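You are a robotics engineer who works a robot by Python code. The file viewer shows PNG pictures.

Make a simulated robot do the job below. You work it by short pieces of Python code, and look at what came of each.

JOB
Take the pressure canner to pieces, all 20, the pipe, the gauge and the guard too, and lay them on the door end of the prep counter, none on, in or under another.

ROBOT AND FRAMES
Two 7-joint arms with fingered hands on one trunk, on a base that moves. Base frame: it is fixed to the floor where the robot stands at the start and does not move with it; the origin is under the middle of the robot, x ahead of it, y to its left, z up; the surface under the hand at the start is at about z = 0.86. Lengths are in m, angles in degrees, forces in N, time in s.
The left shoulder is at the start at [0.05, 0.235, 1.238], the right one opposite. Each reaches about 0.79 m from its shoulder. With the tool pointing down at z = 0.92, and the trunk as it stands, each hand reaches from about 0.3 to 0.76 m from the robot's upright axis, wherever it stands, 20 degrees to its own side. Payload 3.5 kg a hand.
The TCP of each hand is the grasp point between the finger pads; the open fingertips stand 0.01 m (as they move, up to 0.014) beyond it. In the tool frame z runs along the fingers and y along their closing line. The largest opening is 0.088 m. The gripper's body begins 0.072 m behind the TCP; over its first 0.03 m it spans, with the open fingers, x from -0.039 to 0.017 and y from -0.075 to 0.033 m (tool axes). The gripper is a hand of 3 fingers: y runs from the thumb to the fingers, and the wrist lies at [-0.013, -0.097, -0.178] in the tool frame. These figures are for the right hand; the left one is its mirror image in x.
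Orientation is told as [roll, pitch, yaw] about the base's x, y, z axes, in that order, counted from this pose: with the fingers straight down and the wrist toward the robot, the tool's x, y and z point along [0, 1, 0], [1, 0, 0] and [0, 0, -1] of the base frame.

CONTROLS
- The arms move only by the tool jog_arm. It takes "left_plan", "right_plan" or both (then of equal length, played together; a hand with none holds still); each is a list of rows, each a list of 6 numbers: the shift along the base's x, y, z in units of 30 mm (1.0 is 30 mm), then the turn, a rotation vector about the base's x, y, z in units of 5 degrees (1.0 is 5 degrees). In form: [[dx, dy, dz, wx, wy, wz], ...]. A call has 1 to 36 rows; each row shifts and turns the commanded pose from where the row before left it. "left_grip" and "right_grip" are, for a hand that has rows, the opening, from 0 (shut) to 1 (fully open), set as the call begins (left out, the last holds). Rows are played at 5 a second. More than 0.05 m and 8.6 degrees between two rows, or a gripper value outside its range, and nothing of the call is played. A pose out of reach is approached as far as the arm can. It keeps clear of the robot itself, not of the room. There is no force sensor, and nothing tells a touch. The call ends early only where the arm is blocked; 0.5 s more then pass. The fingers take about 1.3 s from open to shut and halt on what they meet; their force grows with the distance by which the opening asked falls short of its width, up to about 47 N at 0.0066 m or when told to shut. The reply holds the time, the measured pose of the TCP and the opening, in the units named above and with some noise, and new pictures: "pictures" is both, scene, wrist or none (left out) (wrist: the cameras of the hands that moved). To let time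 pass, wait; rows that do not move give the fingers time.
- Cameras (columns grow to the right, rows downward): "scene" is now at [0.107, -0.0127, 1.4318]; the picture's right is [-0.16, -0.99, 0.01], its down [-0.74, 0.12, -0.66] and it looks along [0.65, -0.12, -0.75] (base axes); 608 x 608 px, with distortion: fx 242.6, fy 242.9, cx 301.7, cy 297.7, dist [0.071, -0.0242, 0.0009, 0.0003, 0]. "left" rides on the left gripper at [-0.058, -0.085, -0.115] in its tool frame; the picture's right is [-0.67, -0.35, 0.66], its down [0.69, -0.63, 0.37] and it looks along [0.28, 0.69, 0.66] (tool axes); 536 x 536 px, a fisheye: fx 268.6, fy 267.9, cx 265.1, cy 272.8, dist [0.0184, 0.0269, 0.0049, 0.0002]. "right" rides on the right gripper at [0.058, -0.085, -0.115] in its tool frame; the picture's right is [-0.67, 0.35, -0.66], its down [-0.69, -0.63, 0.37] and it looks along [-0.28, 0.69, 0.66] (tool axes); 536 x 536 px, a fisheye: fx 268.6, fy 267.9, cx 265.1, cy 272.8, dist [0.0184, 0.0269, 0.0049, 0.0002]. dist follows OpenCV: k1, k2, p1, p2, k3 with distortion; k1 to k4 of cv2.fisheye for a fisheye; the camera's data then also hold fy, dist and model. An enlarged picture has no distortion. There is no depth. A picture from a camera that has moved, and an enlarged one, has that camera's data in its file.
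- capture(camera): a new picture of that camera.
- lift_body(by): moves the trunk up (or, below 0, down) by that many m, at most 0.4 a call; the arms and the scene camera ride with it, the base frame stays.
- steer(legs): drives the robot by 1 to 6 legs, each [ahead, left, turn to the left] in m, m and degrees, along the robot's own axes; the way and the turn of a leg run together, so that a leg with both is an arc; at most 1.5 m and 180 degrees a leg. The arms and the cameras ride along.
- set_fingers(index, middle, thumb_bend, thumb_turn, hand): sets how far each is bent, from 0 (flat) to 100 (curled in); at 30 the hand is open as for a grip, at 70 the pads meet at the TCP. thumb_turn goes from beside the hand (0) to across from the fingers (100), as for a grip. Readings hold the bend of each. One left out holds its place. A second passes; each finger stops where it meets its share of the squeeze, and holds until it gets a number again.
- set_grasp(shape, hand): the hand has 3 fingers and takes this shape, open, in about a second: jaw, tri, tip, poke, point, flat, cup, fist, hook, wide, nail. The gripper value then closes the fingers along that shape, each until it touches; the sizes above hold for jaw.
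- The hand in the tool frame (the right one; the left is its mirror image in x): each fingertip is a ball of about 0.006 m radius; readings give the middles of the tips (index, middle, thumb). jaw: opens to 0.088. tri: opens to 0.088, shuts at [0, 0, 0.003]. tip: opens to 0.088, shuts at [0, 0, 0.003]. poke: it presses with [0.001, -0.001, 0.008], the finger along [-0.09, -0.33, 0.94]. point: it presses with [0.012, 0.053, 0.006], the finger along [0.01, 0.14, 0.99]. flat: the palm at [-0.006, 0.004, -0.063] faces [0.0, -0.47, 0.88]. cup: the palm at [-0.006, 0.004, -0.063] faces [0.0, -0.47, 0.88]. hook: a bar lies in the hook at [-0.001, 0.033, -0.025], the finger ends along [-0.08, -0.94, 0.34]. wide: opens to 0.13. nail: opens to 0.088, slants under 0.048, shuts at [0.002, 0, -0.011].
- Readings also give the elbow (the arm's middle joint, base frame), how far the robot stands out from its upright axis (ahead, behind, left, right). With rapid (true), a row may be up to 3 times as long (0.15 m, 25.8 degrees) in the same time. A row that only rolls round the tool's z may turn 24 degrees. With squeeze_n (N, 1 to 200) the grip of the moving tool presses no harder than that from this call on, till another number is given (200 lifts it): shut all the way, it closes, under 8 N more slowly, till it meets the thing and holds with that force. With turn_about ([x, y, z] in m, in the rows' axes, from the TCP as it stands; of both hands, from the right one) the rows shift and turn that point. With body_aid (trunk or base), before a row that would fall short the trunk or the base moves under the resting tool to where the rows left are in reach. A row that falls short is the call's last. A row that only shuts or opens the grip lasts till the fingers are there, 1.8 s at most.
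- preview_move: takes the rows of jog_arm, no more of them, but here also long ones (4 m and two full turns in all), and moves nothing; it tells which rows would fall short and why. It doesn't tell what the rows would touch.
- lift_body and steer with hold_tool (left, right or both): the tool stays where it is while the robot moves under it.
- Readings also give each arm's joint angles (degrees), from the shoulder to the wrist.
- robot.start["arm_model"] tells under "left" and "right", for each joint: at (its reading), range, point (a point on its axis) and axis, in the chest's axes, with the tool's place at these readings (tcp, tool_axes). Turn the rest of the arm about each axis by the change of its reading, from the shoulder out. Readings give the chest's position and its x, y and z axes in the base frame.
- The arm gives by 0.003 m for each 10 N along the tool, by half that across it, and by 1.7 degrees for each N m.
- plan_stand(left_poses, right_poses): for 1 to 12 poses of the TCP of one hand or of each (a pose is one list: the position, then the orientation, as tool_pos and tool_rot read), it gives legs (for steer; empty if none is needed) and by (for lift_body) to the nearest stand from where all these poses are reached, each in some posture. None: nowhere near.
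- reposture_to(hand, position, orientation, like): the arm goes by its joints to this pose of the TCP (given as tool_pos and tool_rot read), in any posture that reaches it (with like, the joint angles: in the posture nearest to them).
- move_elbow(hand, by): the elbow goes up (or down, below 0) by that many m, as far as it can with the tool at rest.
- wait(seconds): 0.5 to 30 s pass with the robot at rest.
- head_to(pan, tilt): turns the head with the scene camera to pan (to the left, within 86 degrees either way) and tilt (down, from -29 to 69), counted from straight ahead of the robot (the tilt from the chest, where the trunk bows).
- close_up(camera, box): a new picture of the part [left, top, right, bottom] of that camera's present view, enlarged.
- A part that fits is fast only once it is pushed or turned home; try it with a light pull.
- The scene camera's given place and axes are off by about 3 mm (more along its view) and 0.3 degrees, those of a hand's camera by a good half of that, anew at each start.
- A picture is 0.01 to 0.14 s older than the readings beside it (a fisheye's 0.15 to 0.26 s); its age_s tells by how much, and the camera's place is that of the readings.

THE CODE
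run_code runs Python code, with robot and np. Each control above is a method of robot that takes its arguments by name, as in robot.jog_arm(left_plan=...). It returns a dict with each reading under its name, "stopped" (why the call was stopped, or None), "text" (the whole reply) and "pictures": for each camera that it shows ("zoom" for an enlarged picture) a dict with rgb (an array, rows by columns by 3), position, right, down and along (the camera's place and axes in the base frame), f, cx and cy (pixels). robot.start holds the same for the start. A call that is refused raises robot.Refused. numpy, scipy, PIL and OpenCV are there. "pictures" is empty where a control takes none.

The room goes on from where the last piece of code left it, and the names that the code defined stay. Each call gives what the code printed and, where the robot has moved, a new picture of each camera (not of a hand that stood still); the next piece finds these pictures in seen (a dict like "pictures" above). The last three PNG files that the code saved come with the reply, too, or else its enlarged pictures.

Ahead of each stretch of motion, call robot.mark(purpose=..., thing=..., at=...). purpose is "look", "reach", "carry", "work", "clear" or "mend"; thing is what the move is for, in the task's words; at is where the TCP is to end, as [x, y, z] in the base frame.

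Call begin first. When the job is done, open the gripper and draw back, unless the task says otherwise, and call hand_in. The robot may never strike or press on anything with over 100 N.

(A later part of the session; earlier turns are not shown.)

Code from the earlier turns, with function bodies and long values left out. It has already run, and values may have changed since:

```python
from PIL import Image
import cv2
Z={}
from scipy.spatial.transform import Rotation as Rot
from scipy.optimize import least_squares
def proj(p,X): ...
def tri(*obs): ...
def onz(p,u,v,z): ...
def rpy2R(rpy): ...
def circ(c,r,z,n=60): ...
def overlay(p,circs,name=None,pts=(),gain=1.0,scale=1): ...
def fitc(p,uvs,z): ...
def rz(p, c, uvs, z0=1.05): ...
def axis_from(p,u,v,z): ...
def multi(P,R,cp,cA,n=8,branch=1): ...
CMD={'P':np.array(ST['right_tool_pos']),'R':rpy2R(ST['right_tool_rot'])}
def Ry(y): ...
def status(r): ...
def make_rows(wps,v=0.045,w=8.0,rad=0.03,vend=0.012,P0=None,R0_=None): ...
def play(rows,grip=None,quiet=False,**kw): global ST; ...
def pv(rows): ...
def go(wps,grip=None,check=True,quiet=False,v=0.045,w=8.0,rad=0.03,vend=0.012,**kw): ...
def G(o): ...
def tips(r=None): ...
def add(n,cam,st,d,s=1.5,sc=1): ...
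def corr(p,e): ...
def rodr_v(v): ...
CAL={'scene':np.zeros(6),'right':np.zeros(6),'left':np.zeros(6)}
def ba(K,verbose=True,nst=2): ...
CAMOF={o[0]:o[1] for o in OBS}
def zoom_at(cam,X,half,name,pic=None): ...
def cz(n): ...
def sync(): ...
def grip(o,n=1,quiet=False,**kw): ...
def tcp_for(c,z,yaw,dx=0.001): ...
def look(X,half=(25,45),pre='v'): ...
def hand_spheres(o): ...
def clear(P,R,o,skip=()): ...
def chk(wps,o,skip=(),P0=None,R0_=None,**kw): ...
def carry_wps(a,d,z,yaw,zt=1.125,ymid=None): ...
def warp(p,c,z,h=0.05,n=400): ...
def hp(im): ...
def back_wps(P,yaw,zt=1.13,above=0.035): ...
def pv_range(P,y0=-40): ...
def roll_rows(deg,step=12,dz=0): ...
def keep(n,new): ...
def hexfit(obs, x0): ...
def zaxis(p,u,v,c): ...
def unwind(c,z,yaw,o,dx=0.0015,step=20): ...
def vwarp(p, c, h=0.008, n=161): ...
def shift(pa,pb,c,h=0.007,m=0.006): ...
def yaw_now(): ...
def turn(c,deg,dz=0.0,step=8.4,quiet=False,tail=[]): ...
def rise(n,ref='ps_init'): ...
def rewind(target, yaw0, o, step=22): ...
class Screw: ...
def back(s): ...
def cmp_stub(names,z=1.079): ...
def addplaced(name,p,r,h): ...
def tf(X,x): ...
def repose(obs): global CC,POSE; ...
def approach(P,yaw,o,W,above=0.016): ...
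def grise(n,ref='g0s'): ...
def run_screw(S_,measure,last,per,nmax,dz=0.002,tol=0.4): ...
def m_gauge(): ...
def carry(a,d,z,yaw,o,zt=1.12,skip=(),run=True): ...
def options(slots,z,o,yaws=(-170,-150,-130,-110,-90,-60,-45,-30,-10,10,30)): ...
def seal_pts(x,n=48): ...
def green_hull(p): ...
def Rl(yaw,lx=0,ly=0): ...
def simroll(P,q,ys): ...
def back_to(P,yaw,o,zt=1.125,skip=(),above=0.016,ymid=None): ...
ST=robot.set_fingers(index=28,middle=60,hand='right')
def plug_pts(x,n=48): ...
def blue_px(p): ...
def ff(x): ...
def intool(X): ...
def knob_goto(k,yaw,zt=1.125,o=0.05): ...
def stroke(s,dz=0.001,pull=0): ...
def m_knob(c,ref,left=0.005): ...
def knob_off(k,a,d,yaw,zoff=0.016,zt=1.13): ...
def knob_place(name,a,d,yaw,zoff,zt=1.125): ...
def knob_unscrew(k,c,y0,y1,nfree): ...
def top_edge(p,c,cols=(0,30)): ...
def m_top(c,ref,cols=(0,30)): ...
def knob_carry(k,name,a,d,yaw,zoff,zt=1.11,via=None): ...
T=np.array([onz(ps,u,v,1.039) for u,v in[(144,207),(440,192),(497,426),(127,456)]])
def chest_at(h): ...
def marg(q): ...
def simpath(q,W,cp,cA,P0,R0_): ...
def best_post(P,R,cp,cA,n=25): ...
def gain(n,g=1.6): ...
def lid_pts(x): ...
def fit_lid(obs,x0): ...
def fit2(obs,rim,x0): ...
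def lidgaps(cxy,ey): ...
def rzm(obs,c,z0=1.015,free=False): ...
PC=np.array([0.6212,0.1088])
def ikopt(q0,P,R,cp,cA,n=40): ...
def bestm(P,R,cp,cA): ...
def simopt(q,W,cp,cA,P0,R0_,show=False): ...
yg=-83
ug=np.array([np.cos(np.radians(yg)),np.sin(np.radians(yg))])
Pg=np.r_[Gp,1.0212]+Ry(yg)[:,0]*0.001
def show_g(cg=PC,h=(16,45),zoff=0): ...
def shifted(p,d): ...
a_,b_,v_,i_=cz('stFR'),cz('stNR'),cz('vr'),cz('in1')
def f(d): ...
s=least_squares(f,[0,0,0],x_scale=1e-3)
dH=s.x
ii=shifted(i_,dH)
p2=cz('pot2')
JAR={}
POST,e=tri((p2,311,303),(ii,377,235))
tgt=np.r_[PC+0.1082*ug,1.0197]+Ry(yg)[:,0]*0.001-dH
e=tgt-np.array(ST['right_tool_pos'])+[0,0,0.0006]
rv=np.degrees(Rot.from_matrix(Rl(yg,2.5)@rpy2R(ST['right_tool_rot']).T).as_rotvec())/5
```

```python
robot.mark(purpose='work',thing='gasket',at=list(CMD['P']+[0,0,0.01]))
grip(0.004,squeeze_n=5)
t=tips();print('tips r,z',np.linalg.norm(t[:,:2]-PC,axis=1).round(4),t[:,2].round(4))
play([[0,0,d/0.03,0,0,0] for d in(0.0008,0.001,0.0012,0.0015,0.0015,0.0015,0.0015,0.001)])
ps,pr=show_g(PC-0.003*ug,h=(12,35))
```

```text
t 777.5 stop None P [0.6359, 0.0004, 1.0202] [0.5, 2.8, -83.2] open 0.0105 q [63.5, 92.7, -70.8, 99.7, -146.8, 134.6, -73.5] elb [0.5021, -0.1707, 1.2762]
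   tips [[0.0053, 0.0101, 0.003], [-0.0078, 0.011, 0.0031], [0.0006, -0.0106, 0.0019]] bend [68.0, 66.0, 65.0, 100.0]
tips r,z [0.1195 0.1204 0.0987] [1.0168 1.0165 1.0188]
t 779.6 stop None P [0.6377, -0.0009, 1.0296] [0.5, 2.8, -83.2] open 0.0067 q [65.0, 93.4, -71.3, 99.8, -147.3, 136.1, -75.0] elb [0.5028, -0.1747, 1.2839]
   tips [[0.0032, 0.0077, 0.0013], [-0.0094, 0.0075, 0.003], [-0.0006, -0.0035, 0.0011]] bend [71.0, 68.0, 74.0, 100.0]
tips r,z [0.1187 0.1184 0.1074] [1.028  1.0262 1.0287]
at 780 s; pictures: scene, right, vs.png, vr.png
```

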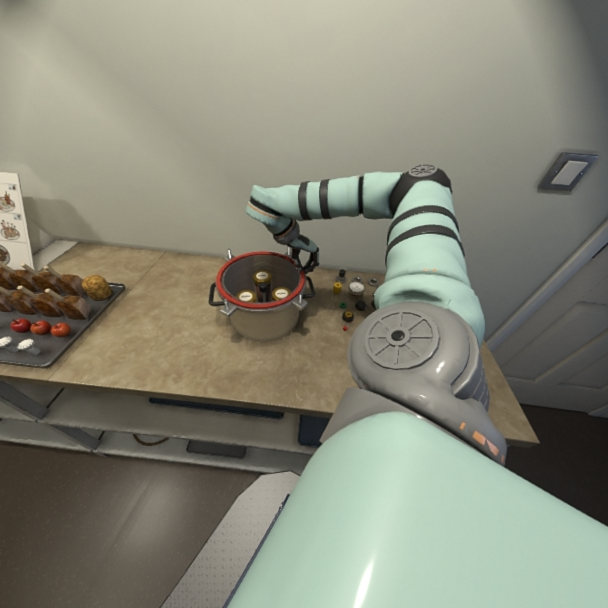

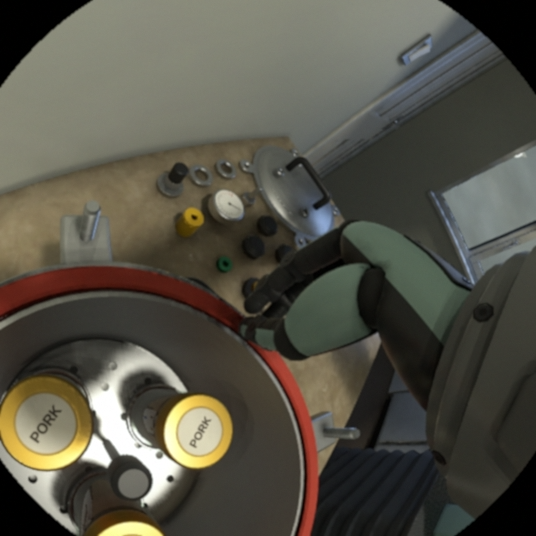

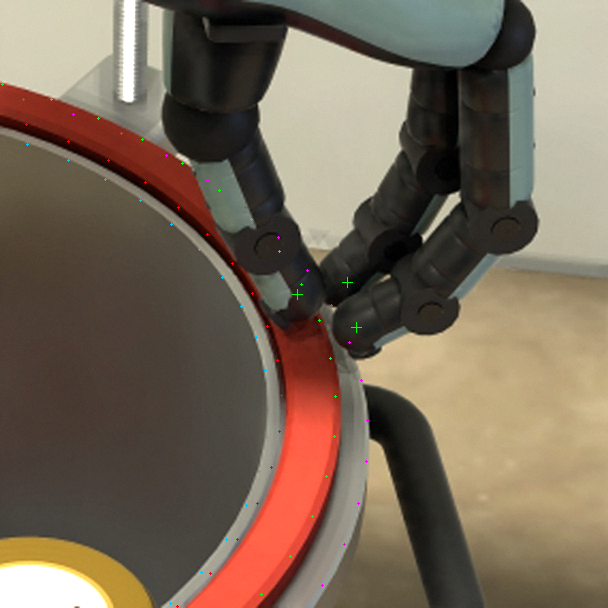

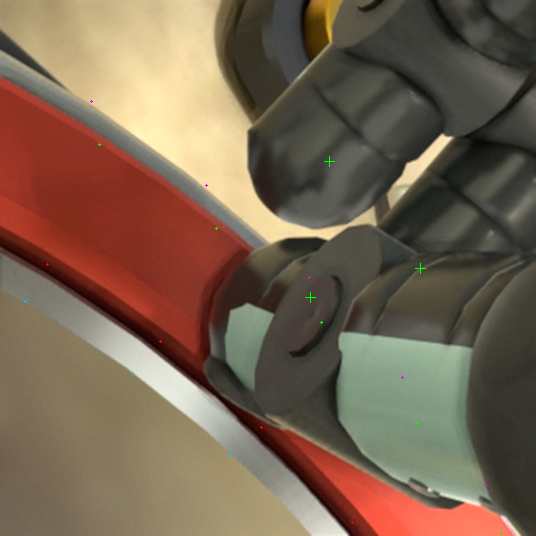

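```python
robot.mark(purpose='mend',thing='gasket',at=list(np.r_[PC+0.115*ug,1.021]))
def tcp_thumb(r,z,o,lx):
    R=Rl(yg,lx);return np.r_[PC+r*ug,z]-R@np.array([0,-(o/2+0.0068),0.0025]),R
tgt,R=tcp_thumb(0.0955,1.0214,0.0175,10)
e=tgt-np.array(ST['right_tool_pos']);e-=Ry(yg)[:,0]*(e@Ry(yg)[:,0]);rv=np.degrees(Rot.from_matrix(R@rpy2R(ST['right_tool_rot']).T).as_rotvec())/5
play([list(np.r_[e[:2]*f,e[2]*g]/0.03)+list(rv*f) for f,g in((0.3,0),(0.5,0.1),(0.2,0.4),(0,0.35),(0,0.15))],grip=G(0.019),quiet=True)
t=tips();print('tips r,z',np.linalg.norm(t[:,:2]-PC,axis=1).round(4),t[:,2].round(4),ST['right_tool_pos'],tgt.round(4))
dz=np.clip(1.0212-(ST['right_tool_pos'][2]-tgt[2]+1.0214),-0.002,0.002);print('dz',dz)
play([list(np.r_[ug*d,dz*g]/0.03)+[0,0,0] for d,g in((0.0005,0.7),(0.0018,0.3),(0.002,0),(0.0012,0))],grip=G(0.015))
ps,pr=show_g(PC+0.003*ug,h=(12,35))
```

```text
tips r,z [0.126  0.1263 0.0949] [1.016  1.0157 1.0219] [0.6355, -0.002, 1.0213] [ 0.6348 -0.0016  1.0212]
dz -0.0003382097801902795
t 782.2 stop None P [0.6368, -0.0071, 1.0206] [-0.2, 9.3, -82.8] open 0.0149 q [58.0, 97.2, -65.4, 101.0, -136.8, 124.0, -70.0] elb [0.495, -0.1942, 1.2849]
   tips [[0.005, 0.0134, 0.0033], [-0.0084, 0.0126, 0.0026], [0.0008, -0.0145, 0.0036]] bend [63.0, 63.0, 63.0, 100.0]
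tips r,z [0.1298 0.1292 0.1021] [1.0152 1.016  1.0194]
at 782 s; pictures: scene, right, vs.png, vr.png
```

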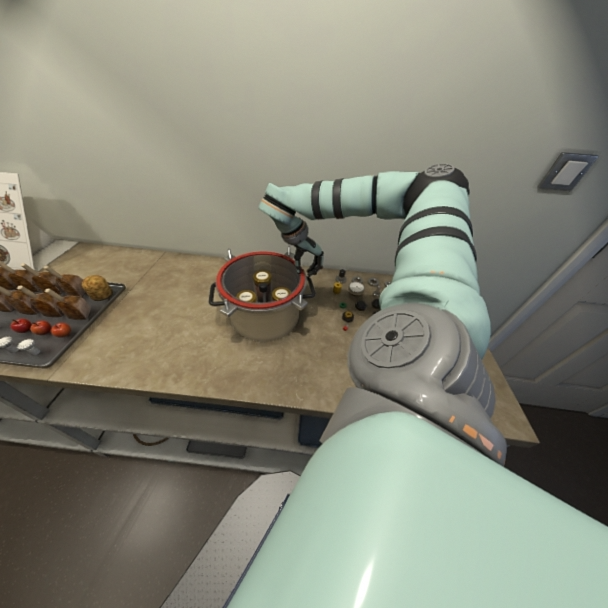

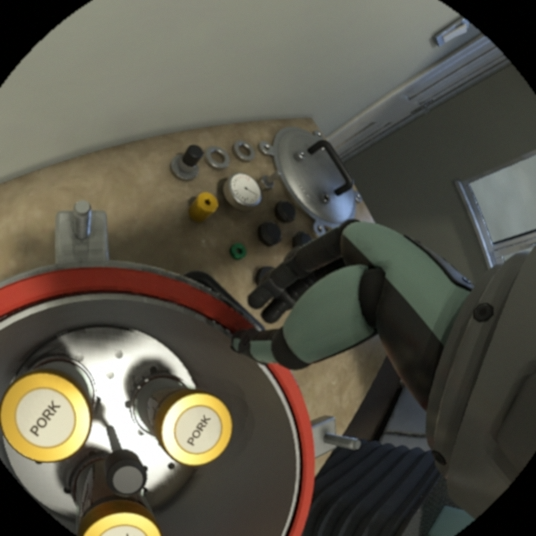

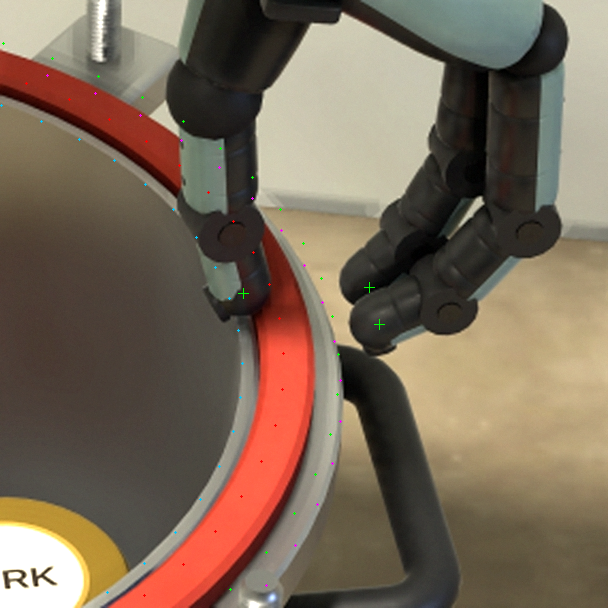

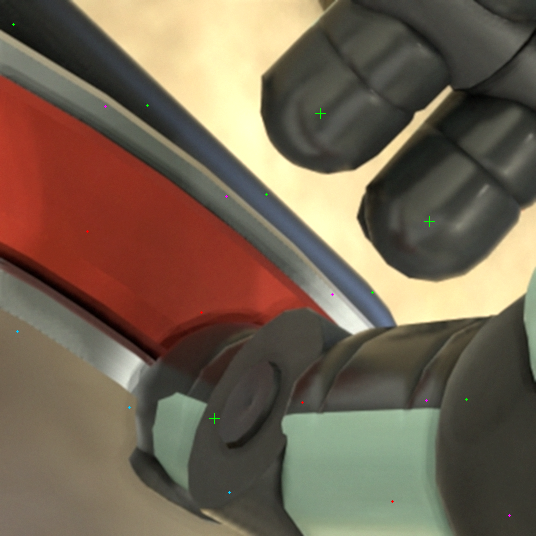

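```python
zoom_at('scene',np.r_[PC-0.108*ug,1.015],7,'gL2');gain('gL2',1.6)
zoom_at('scene',np.r_[PC+0.108*ug,1.018],7,'gR2');gain('gR2',2.0)
zoom_at('right',np.r_[T[1][:2],1.03],45,'stFR');zoom_at('right',np.r_[T[2][:2],1.03],45,'stNR')
Image.fromarray(np.clip(np.hstack([Z['stFR']['rgb'],Z['stNR']['rgb']])*1.5,0,255).astype(np.uint8)).save('cmp.png')
print(proj(cz('stFR'),T[1]),proj(cz('stNR'),T[2]),proj(cz('gR2'),tips()))
```

```text
[[323.9818 260.1158]] [[292.0159 245.8303]] [[409.7056 286.4832]
 [419.7031 323.7067]
 [283.9088 292.6261]]
at 782 s; pictures: stFR.png, stNR.png, cmp.png
```

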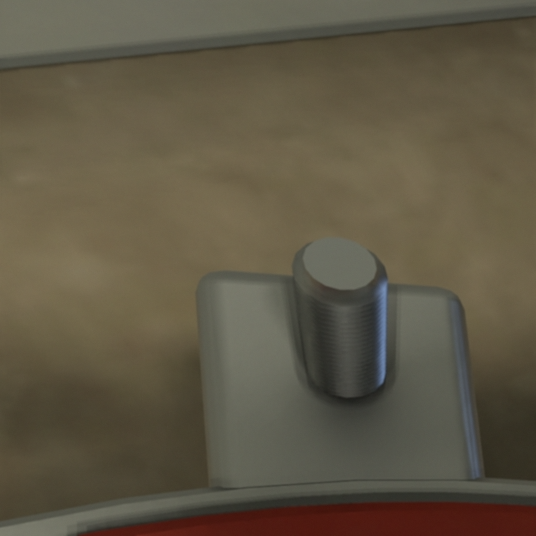

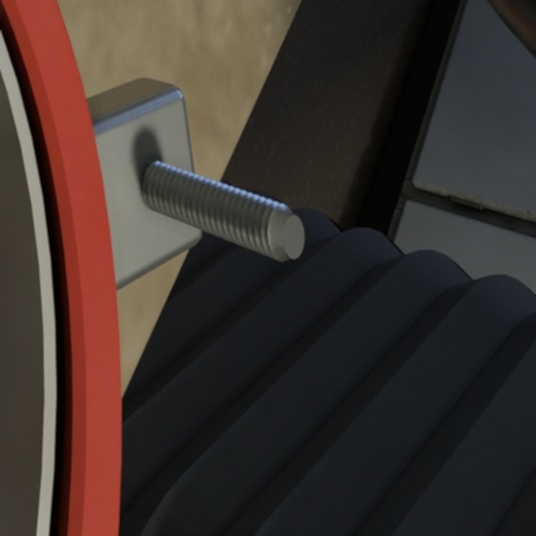

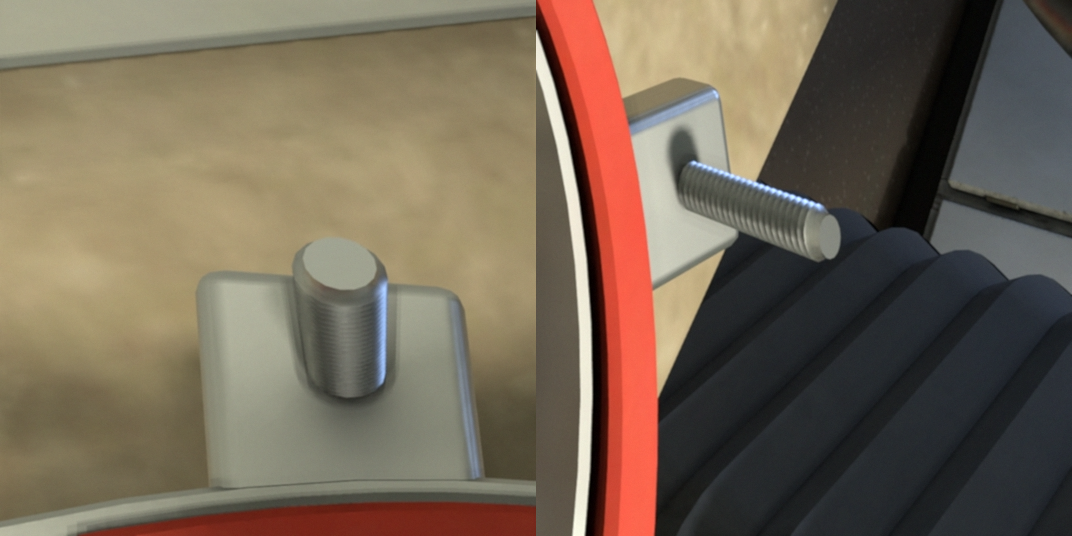

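```python
a_,b_,v_=cz('stFR'),cz('stNR'),cz('vr')
def f(d):
    r=[]
    for p,X,u,v in((a_,T[1],340,263),(b_,T[2],294,237)):
        r+=list(onz(shifted(p,d),u,v,X[2])[:2]-X[:2])
    for p,u,v in((v_,0,306),(v_,60,343),(v_,128,390),(b_,43,420),(b_,15,130)):
        r.append(np.linalg.norm(onz(shifted(p,d),u,v,1.015)[:2]-PC)-0.1003)
    return np.array(r)*1000
s=least_squares(f,[0,0,0],x_scale=1e-3);dH=s.x;print('hand offset mm',(dH*1000).round(1),s.fun.round(1))
t=tips()+dH;print('true tips r,z',np.linalg.norm(t[:,:2]-PC,axis=1).round(4),t[:,2].round(4))
def up(n,g): return np.clip(Z[n]['rgb'].astype(float)*g,0,255).astype(np.uint8)
Image.fromarray(np.hstack([up('gL2',1.6),up('gR2',2.2)])).save('cmp.png')
```

```text
hand offset mm [0.5 1.2 0.5] [-0.2  0.1 -0.2 -0.4  0.1  0.   0.  -0.1 -0.4]
true tips r,z [0.1286 0.128  0.1009] [1.0157 1.0165 1.0199]
at 782 s; pictures: cmp.png
```

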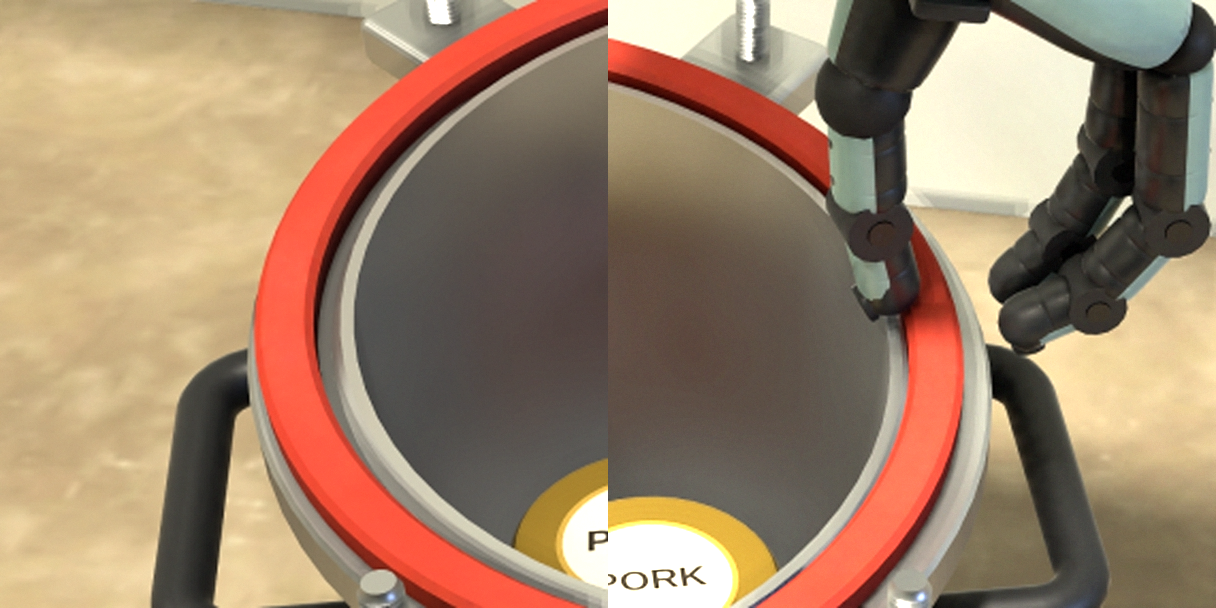

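```python
play([list(np.r_[ug*d,-z]/0.03)+[0,0,0] for d,z in((0.0013,0.0003),(0.0015,0.0002),(0.0012,0))])
ps,pr=show_g(PC,h=(7,35))
t=tips()+dH;print('true tips r,z',np.linalg.norm(t[:,:2]-PC,axis=1).round(4),t[:,2].round(4))
```

```text
t 783.2 stop None P [0.6368, -0.01, 1.0214] [-0.3, 9.6, -82.9] open 0.015 q [57.5, 97.9, -65.3, 101.3, -136.2, 123.2, -69.9] elb [0.4888, -0.1988, 1.2818]
   tips [[0.005, 0.0134, 0.0033], [-0.0084, 0.0126, 0.0026], [-0.0008, -0.016, 0.0029]] bend [63.0, 63.0, 63.0, 100.0]
tips r,z [0.1326 0.132  0.1036] [1.0159 1.0168 1.0212]
true tips r,z [0.1315 0.1308 0.1024] [1.0164 1.0173 1.0217]
at 783 s; pictures: scene, right, vs.png, vr.png
```

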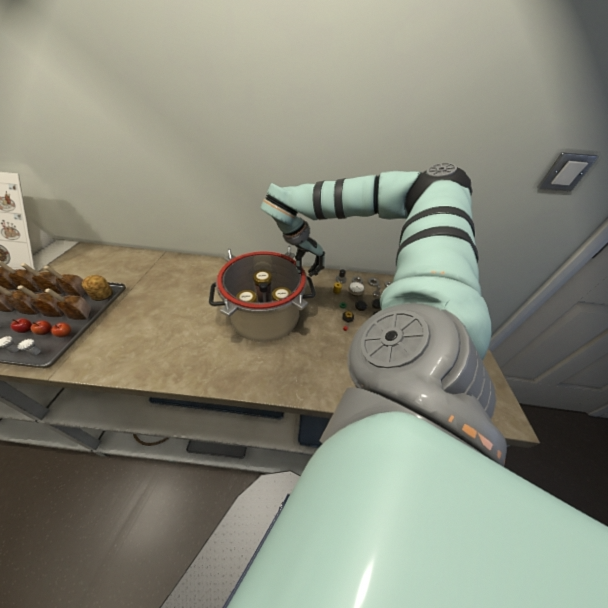

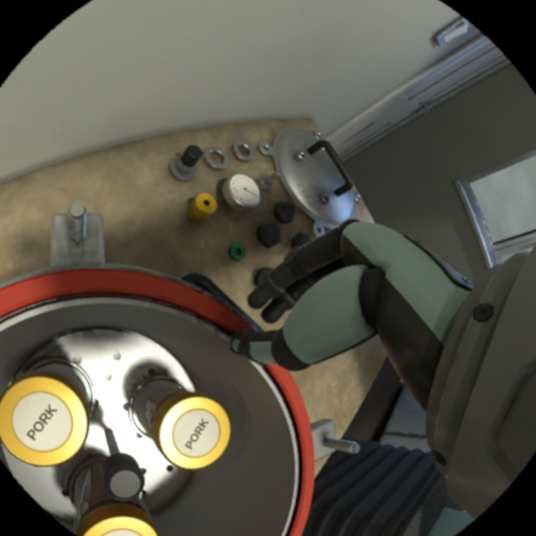

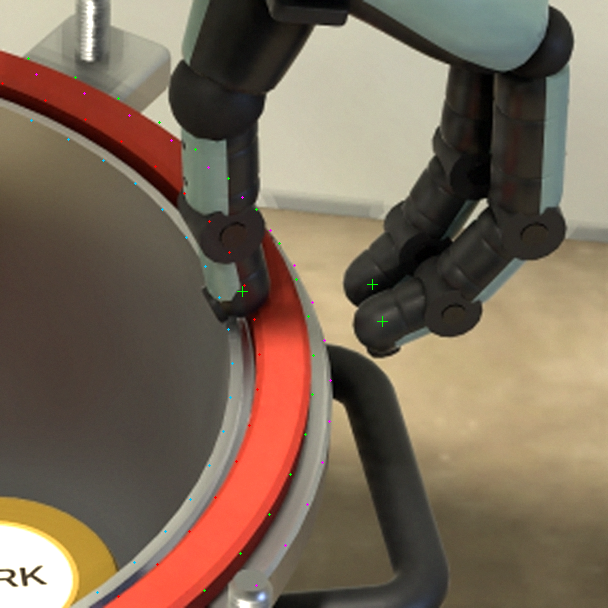

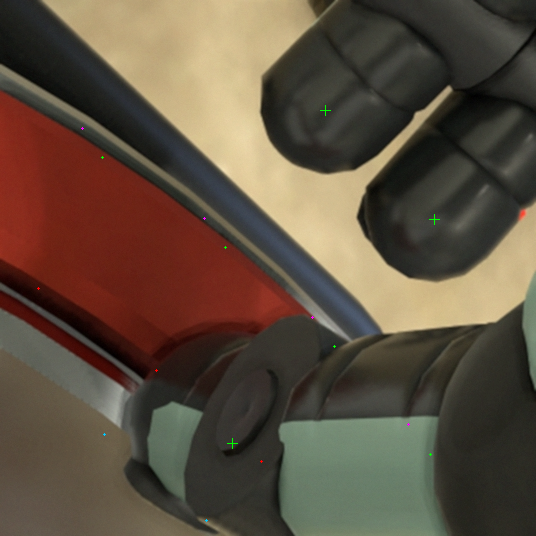

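```python
th=tips()[2];Pm=np.array(ST['right_tool_pos']);Rm=rpy2R(ST['right_tool_rot']);Rn=Rl(yg,15)
dR=Rn@Rm.T;e=(th+dR@(Pm-th))-Pm+np.r_[ug*0.0012,0.0003];rv=np.degrees(Rot.from_matrix(dR).as_rotvec())/5
play([list(e*f/0.03)+list(rv*f) for f in(0.3,0.4,0.3)],squeeze_n=3)
ST=robot.set_fingers(index=74,middle=74,hand='right');status(ST)
ps,pr=show_g(PC,h=(7,35))
t=tips()+dH;print('true tips r,z',np.linalg.norm(t[:,:2]-PC,axis=1).round(4),t[:,2].round(4))
```

```text
t 784.3 stop None P [0.6364, -0.0105, 1.0192] [0.0, 15.1, -83.1] open 0.0155 q [53.5, 101.1, -62.3, 102.3, -127.8, 113.7, -65.9] elb [0.4835, -0.2113, 1.2959]
   tips [[0.005, 0.0134, 0.0033], [-0.0084, 0.0126, 0.0026], [-0.0008, -0.016, 0.0029]] bend [63.0, 63.0, 63.0, 100.0]
t 785.6 stop None P [0.6379, -0.0111, 1.0193] [0.0, 15.1, -83.2] open 0.0066 q [53.5, 101.1, -62.4, 102.1, -127.8, 113.8, -66.1] elb [0.4835, -0.2113, 1.2959]
   tips [[0.0051, 0.0044, 0.0014], [-0.0093, 0.0033, 0.0001], [-0.0008, -0.016, 0.0029]] bend [71.0, 72.0, 62.0, 100.0]
tips r,z [0.1251 0.1244 0.1048] [1.0168 1.0183 1.0207]
true tips r,z [0.124  0.1232 0.1037] [1.0173 1.0188 1.0212]
at 786 s; pictures: scene, right, vs.png, vr.png
```

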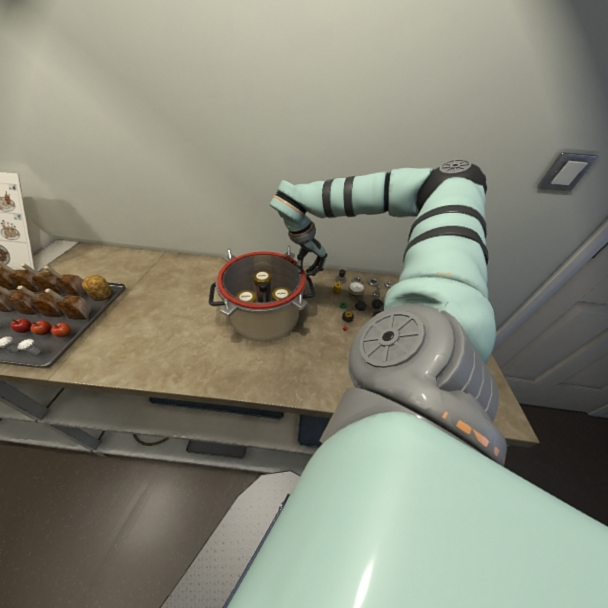

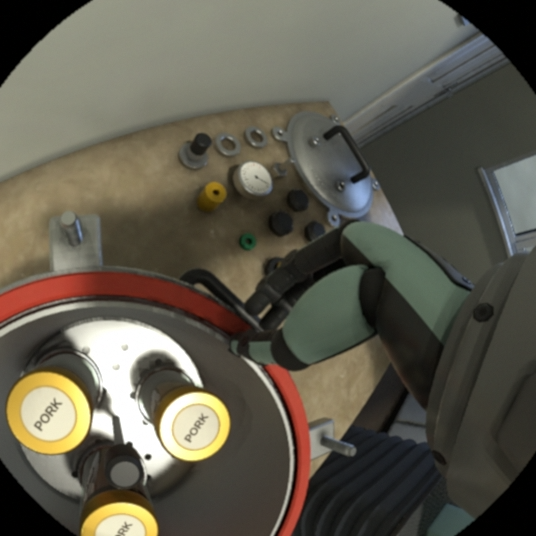

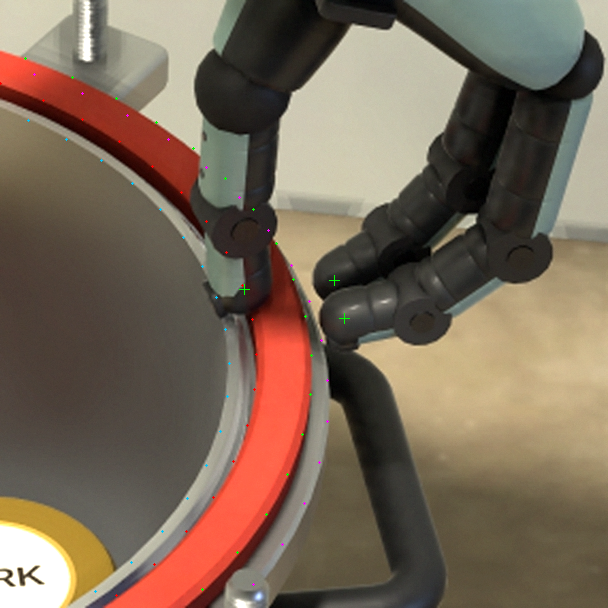

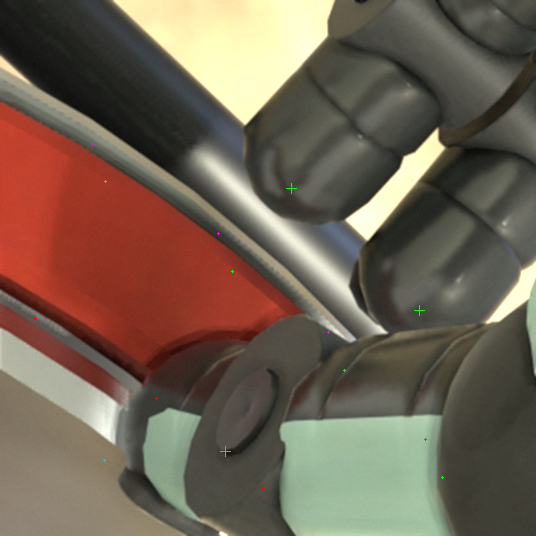

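```python
play([list(np.r_[ug*0.0004,0.0006]/0.03)+[0,0,0]]*2,squeeze_n=2.5,quiet=True)
ST=robot.set_fingers(index=77,middle=77,hand='right');status(ST)
t=tips()+dH;print('true tips r,z',np.linalg.norm(t[:,:2]-PC,axis=1).round(4),t[:,2].round(4))
ps,pr=show_g(PC,h=(7,35))
```

```text
t 787.5 stop None P [0.638, -0.0108, 1.0195] [0.0, 15.1, -83.1] open 0.0 q [53.5, 101.3, -62.3, 102.3, -127.7, 113.7, -66.1] elb [0.4835, -0.2113, 1.2959]
   tips [[0.0049, -0.003, -0.0014], [-0.009, -0.0035, -0.004], [0.0004, -0.016, 0.0024]] bend [75.0, 75.0, 61.0, 100.0]
true tips r,z [0.1173 0.1174 0.1036] [1.0221 1.0248 1.0219]
tips r,z [0.1184 0.1186 0.1047] [1.0216 1.0243 1.0214]
at 788 s; pictures: scene, right, vs.png, vr.png
```

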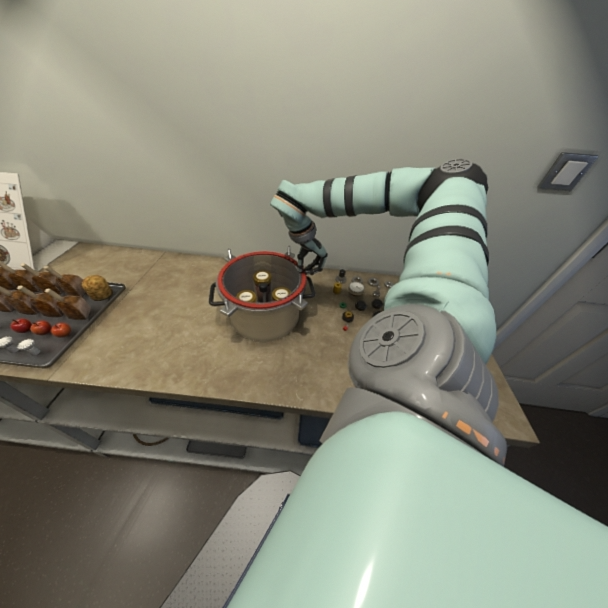

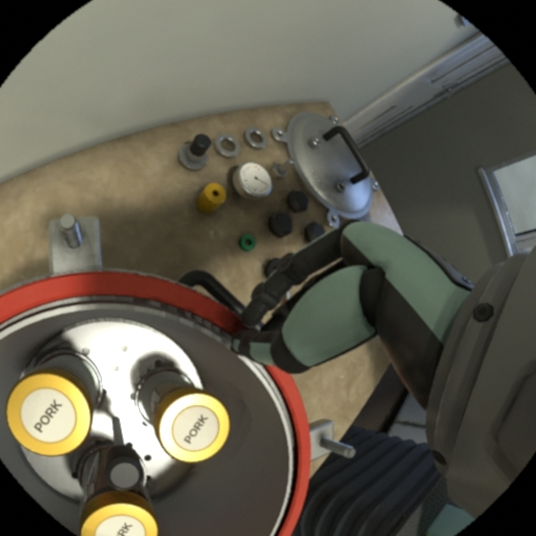

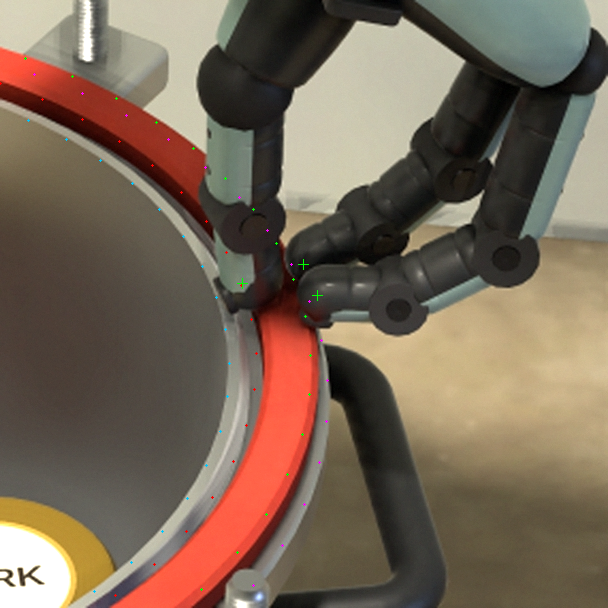

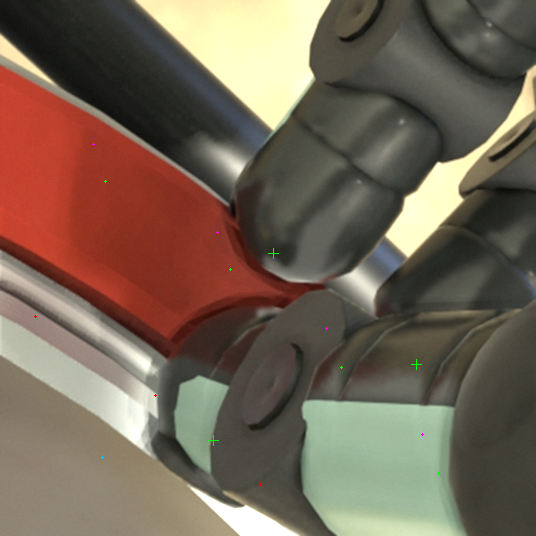

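```python
play([list(np.r_[-ug*d,z]/0.03)+[0,0,0] for d,z in((0.0003,0.0002),(0.0007,0.0002),(0.0007,0.0001),(0,0))],grip=G(0.0145),squeeze_n=3)
t=tips()+dH;print('true tips r,z',np.linalg.norm(t[:,:2]-PC,axis=1).round(4),t[:,2].round(4))
play([list(np.r_[-ug*d,0]/0.03)+[0,0,0] for d in(0.001,0.001,0.0005,0,0)],grip=G(0.006),squeeze_n=3)
t=tips()+dH;print('true tips r,z',np.linalg.norm(t[:,:2]-PC,axis=1).round(4),t[:,2].round(4))
ps,pr=show_g(PC,h=(7,35))
```

```text
t 789.2 stop None P [0.6383, -0.0109, 1.0197] [0.0, 15.1, -83.1] open 0.0137 q [53.8, 101.0, -62.3, 102.1, -128.0, 114.2, -66.3] elb [0.4813, -0.2076, 1.2905]
   tips [[0.0047, 0.0117, 0.0031], [-0.0086, 0.0117, 0.0036], [0.0005, -0.0143, 0.0032]] bend [65.0, 65.0, 63.0, 100.0]
true tips r,z [0.1305 0.1302 0.1052] [1.0142 1.0137 1.0208]
t 790.4 stop None P [0.6369, -0.0084, 1.0194] [0.0, 15.1, -83.1] open 0.0123 q [54.0, 100.7, -62.3, 102.1, -128.3, 114.5, -66.2] elb [0.4854, -0.2058, 1.2902]
   tips [[0.0051, 0.009, 0.0022], [-0.0096, 0.011, 0.0027], [-0.0009, -0.0116, 0.0011]] bend [69.0, 66.0, 65.0, 100.0]
true tips r,z [0.1254 0.1272 0.1056] [1.0154 1.0144 1.0219]
tips r,z [0.1265 0.1284 0.1068] [1.0149 1.0139 1.0214]
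at 791 s; pictures: scene, right, vs.png, vr.png
```

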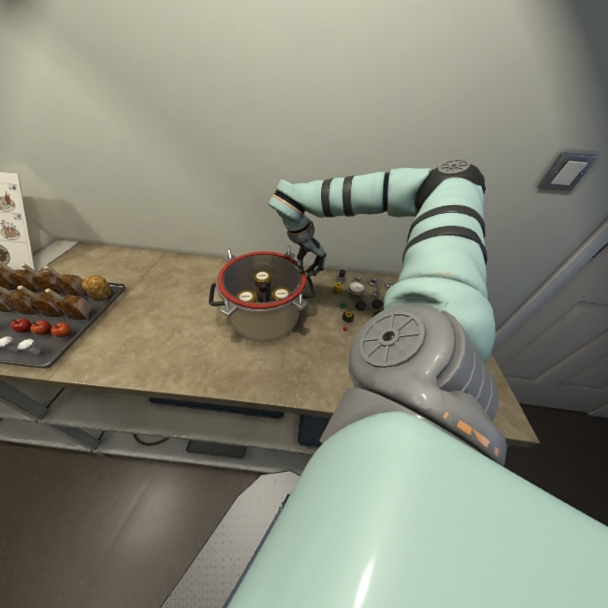

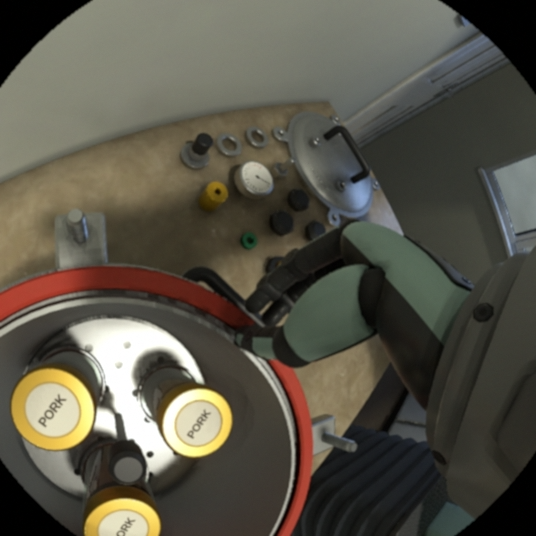

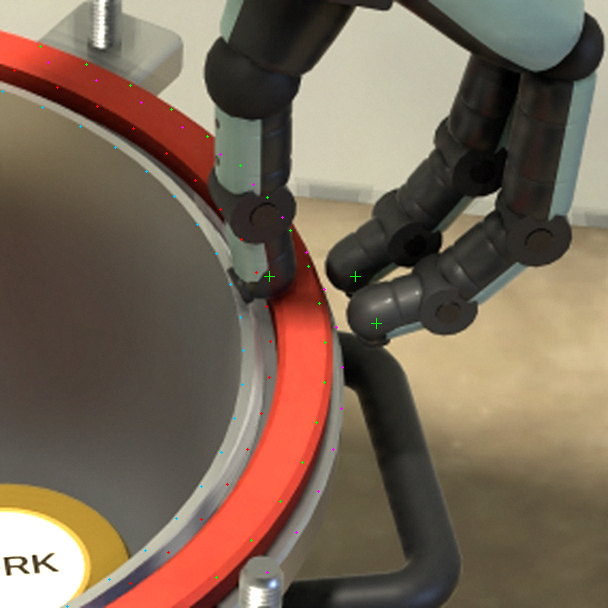

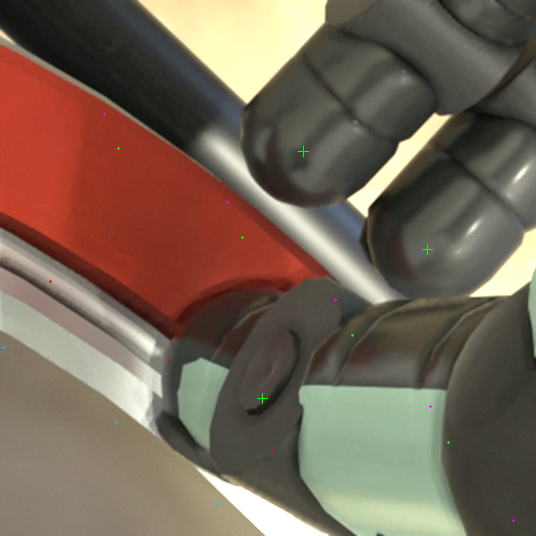

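```python
play([list(np.r_[-ug*d,0]/0.03)+[0,0,0] for d in(0.0008,0.0008,0.0006,0,0)])
t=tips()+dH;print('true tips r,z',np.linalg.norm(t[:,:2]-PC,axis=1).round(4),t[:,2].round(4))
ps,pr=show_g(PC,h=(7,35))
```

```text
t 794.0 stop None P [0.6369, -0.0066, 1.0214] [0.0, 15.1, -83.1] open 0.012 q [54.2, 100.4, -62.3, 102.0, -128.5, 114.9, -66.2] elb [0.4828, -0.2057, 1.2902]
   tips [[0.0051, 0.009, 0.0022], [-0.0096, 0.011, 0.0027], [-0.0004, -0.0104, 0.002]] bend [69.0, 66.0, 65.0, 100.0]
true tips r,z [0.1236 0.1254 0.1047] [1.0174 1.0164 1.0227]
tips r,z [0.1248 0.1266 0.1059] [1.0169 1.0159 1.0222]
at 794 s; pictures: scene, vs.png, vr.png
```

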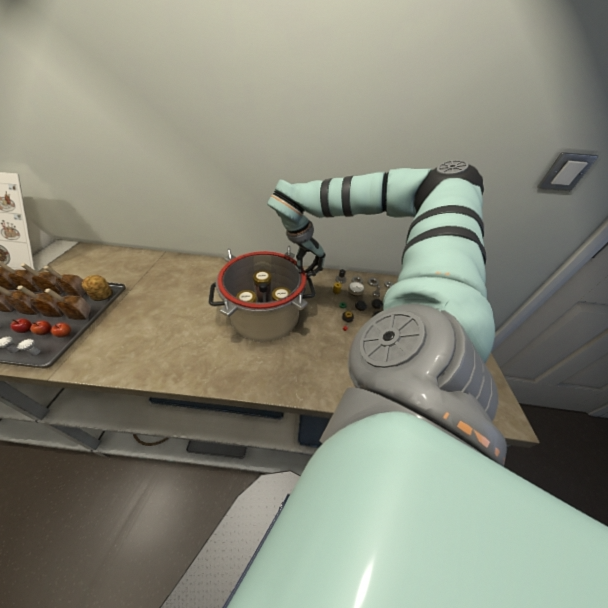

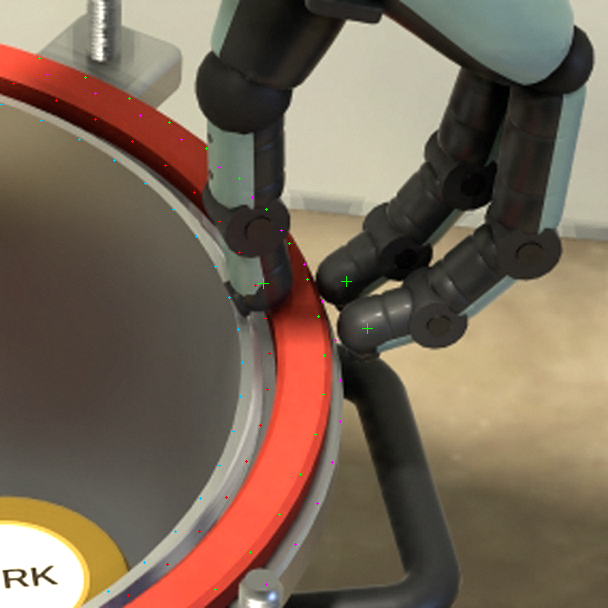

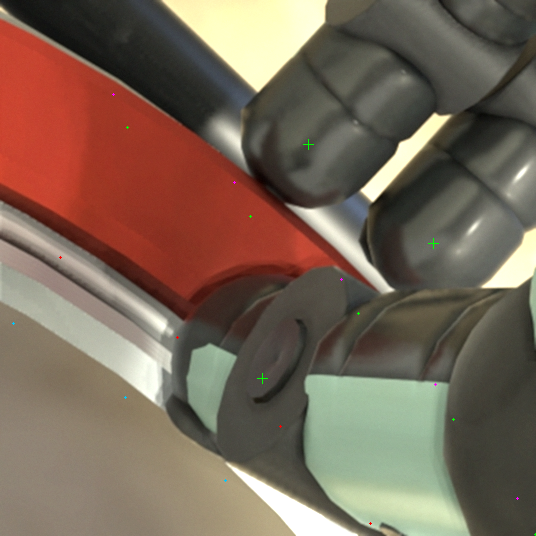

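```python
ST=robot.set_fingers(index=72,middle=71,hand='right');status(ST)
zoom_at('scene',np.r_[PC+0.113*ug,1.018],7,'ga')
robot.mark(purpose='work',thing='gasket',at=list(np.array(ST['right_tool_pos'])+[0,0,0.009]))
play([[0,0,d/0.03,0,0,0] for d in(0.0008,0.001,0.0012,0.0012)])
zoom_at('scene',np.r_[PC+0.113*ug,1.018],7,'gb')
t=tips()+dH;print('true tips r,z',np.linalg.norm(t[:,:2]-PC,axis=1).round(4),t[:,2].round(4))
zoom_at('right',np.array(ST['right_tool_pos'])-[0,0,0.005],35,'vr');gain('vr',1.8)
Image.fromarray(np.hstack([up('ga',2),up('gb',2)])).save('cmp.png')
```

```text
t 795.3 stop None P [0.637, -0.007, 1.0214] [0.0, 15.1, -83.1] open 0.0034 q [54.2, 100.4, -62.3, 102.0, -128.5, 114.9, -66.2] elb [0.4828, -0.2057, 1.2902]
   tips [[0.0057, 0.0072, 0.0038], [-0.0105, 0.0072, 0.0036], [-0.0004, -0.0104, 0.002]] bend [70.0, 69.0, 66.0, 100.0]
t 796.6 stop None P [0.637, -0.0057, 1.0248] [0.0, 15.1, -83.1] open 0.0 q [54.7, 100.5, -62.1, 102.1, -128.8, 115.9, -66.7] elb [0.4863, -0.2084, 1.292]
   tips [[0.005, 0.0019, 0.0018], [-0.0089, 0.0034, 0.002], [-0.0008, -0.0087, 0.0027]] bend [72.0, 71.0, 66.0, 100.0]
true tips r,z [0.116  0.1173 0.1053] [1.0231 1.0225 1.025 ]
at 797 s; pictures: scene, right, gb.png, vr.png, cmp.png
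```

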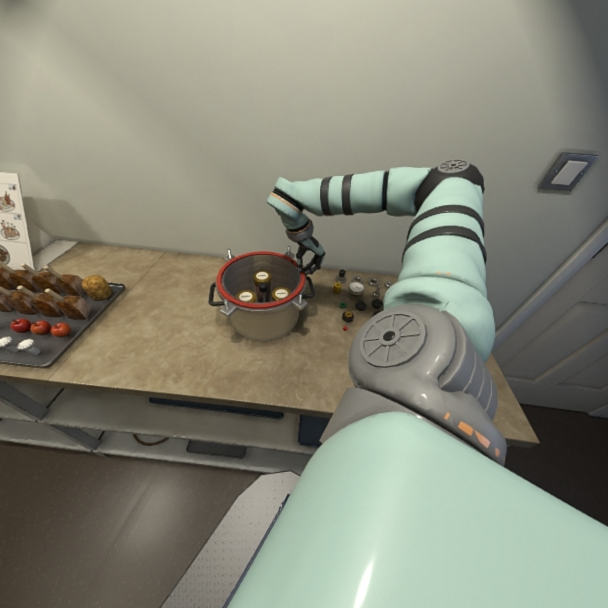

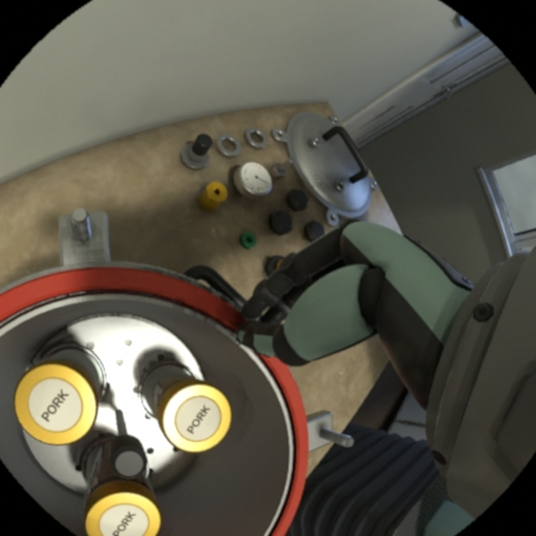

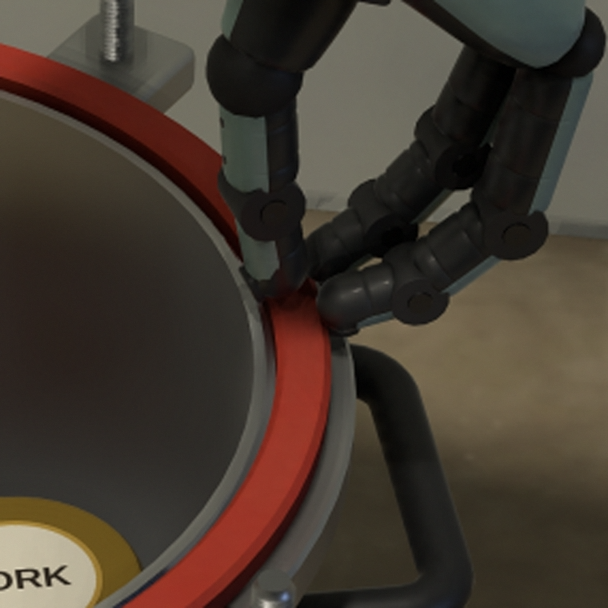

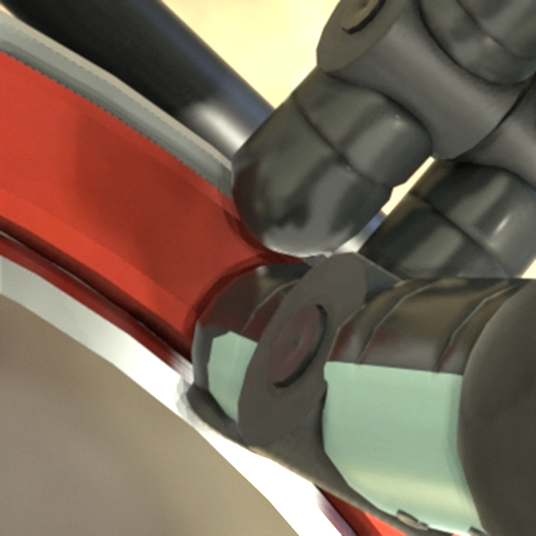

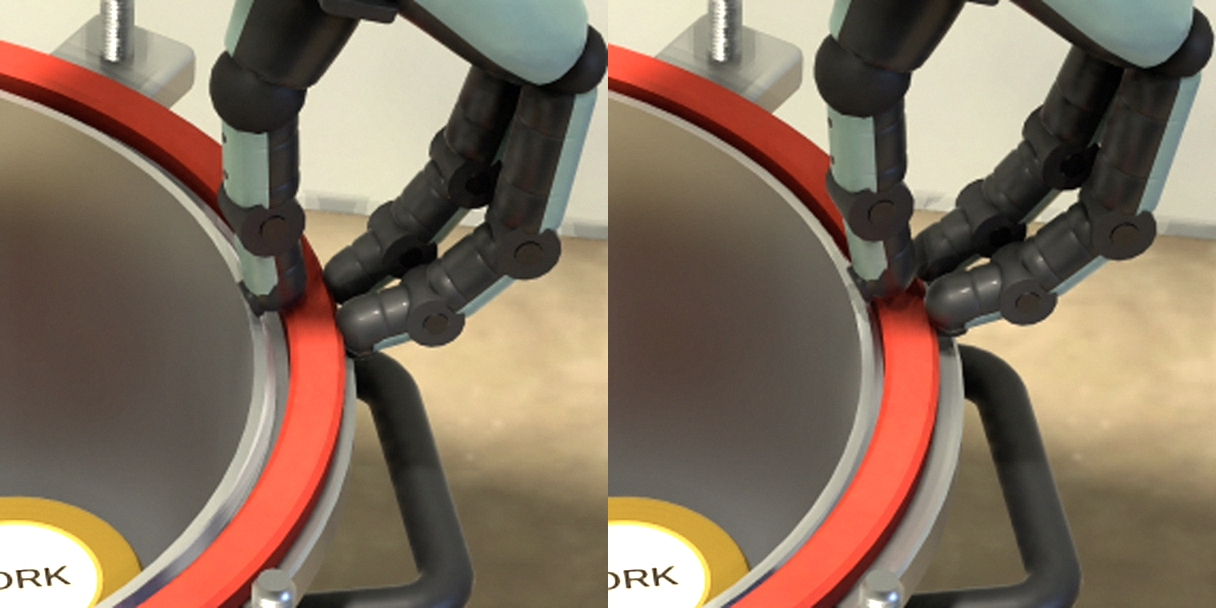

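```python
pw_=robot.capture(camera='scene')['pictures']['scene'];cpos=pw_['position'];dirn=(PC-cpos[:2])/np.linalg.norm(PC-cpos[:2])
def zsmall(cam,X,half,name):
    p=robot.capture(camera=cam)['pictures'][cam];uv=proj(corr(p,CAL[cam]),X)[0]
    r=robot.close_up(camera=cam,box=[int(uv[0]-half),int(uv[1]-half),int(uv[0]+half),int(uv[1]+half)]);Z[name]=r['pictures']['zoom'];CAMOF[name]=cam;return cz(name)
pn=zoom_at('scene',np.r_[PC-dirn*0.11,1.015],7,'gN2');pf=zoom_at('scene',np.r_[PC+dirn*0.11,1.015],7,'gF2')
for p,X in((pn,np.r_[PC-dirn*0.11,1.015]),(pf,np.r_[PC+dirn*0.11,1.015])):
    u0=proj(p,X)[0];print(u0,'per mm up',(proj(p,X+[0,0,0.001])[0]-u0).round(2),'per mm away',(proj(p,X+np.r_[dirn*0.001,0])[0]-u0).round(2))
a=up('gN2',1.6)[240:380,230:370];b=up('gF2',1.6)[240:380,230:370]
Image.fromarray(np.hstack([cv2.resize(x,(840,840),interpolation=cv2.INTER_CUBIC) for x in(a,b)])).save('cmp.png')
for n in('gN2','gF2'):
    col=Z[n]['rgb'][250:370,296:312].astype(float).mean(1)
    print(n,' '.join('%d:%d,%d'%(250+i,c[0],c[1]) for i,c in enumerate(col) if i%2==0))
```

```text
[315.2949 300.6113] per mm up [-0.32 -3.9 ] per mm away [-0.34 -4.04]
[308.0257 296.7576] per mm up [-0.31 -3.75] per mm away [-0.21 -2.52]
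gN2 250:48,44 252:48,44 254:47,44 256:45,42 258:59,55 260:108,105 262:125,122 264:117,115 266:120,118 268:113,111 270:95,94 272:89,86 274:112,74 276:149,59 278:158,57 280:157,58 282:157,58 284:157,57 286:156,57 288:156,57 290:156,57 292:156,57 294:156,57 296:157,57 298:156,57 300:156,57 302:158,57 304:159,57 306:155,54 308:146,50 310:143,49 312:143,49 314:143,49 316:143,49 318:140,51 320:94,27 322:74,19 324:77,22 326:76,22 328:75,22 330:72,20 332:70,20 334:67,18 336:65,18 338:57,19 340:41,23 342:50,40 344:67,58 346:82,75 348:91,83 350:94,84 352:98,85 354:104,90 356:106,91 358:104,88 360:124,114 362:141,138 364:138,136 366:137,135 368:114,109
gF2 250:127,124 252:127,124 254:127,124 256:126,124 258:126,124 260:126,124 262:126,124 264:126,124 266:129,128 268:139,104 270:145,59 272:154,52 274:155,53 276:155,53 278:155,53 280:155,54 282:155,53 284:155,53 286:155,54 288:155,54 290:152,57 292:150,57 294:149,56 296:153,61 298:122,45 300:72,18 302:62,16 304:60,17 306:56,15 308:51,13 310:48,13 312:61,35 314:105,90 316:109,98 318:107,97 320:89,82 322:84,77 324:86,79 326:87,80 328:87,80 330:88,81 332:88,81 334:88,81 336:88,81 338:89,82 340:90,82 342:90,83 344:90,83 346:91,84 348:92,85 350:92,85 352:94,86 354:94,86 356:94,87 358:95,87 360:95,88 362:96,89 364:96,88 366:96,88 368:96,89
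at 797 s; pictures: gN2.png, gF2.png, cmp.png
```

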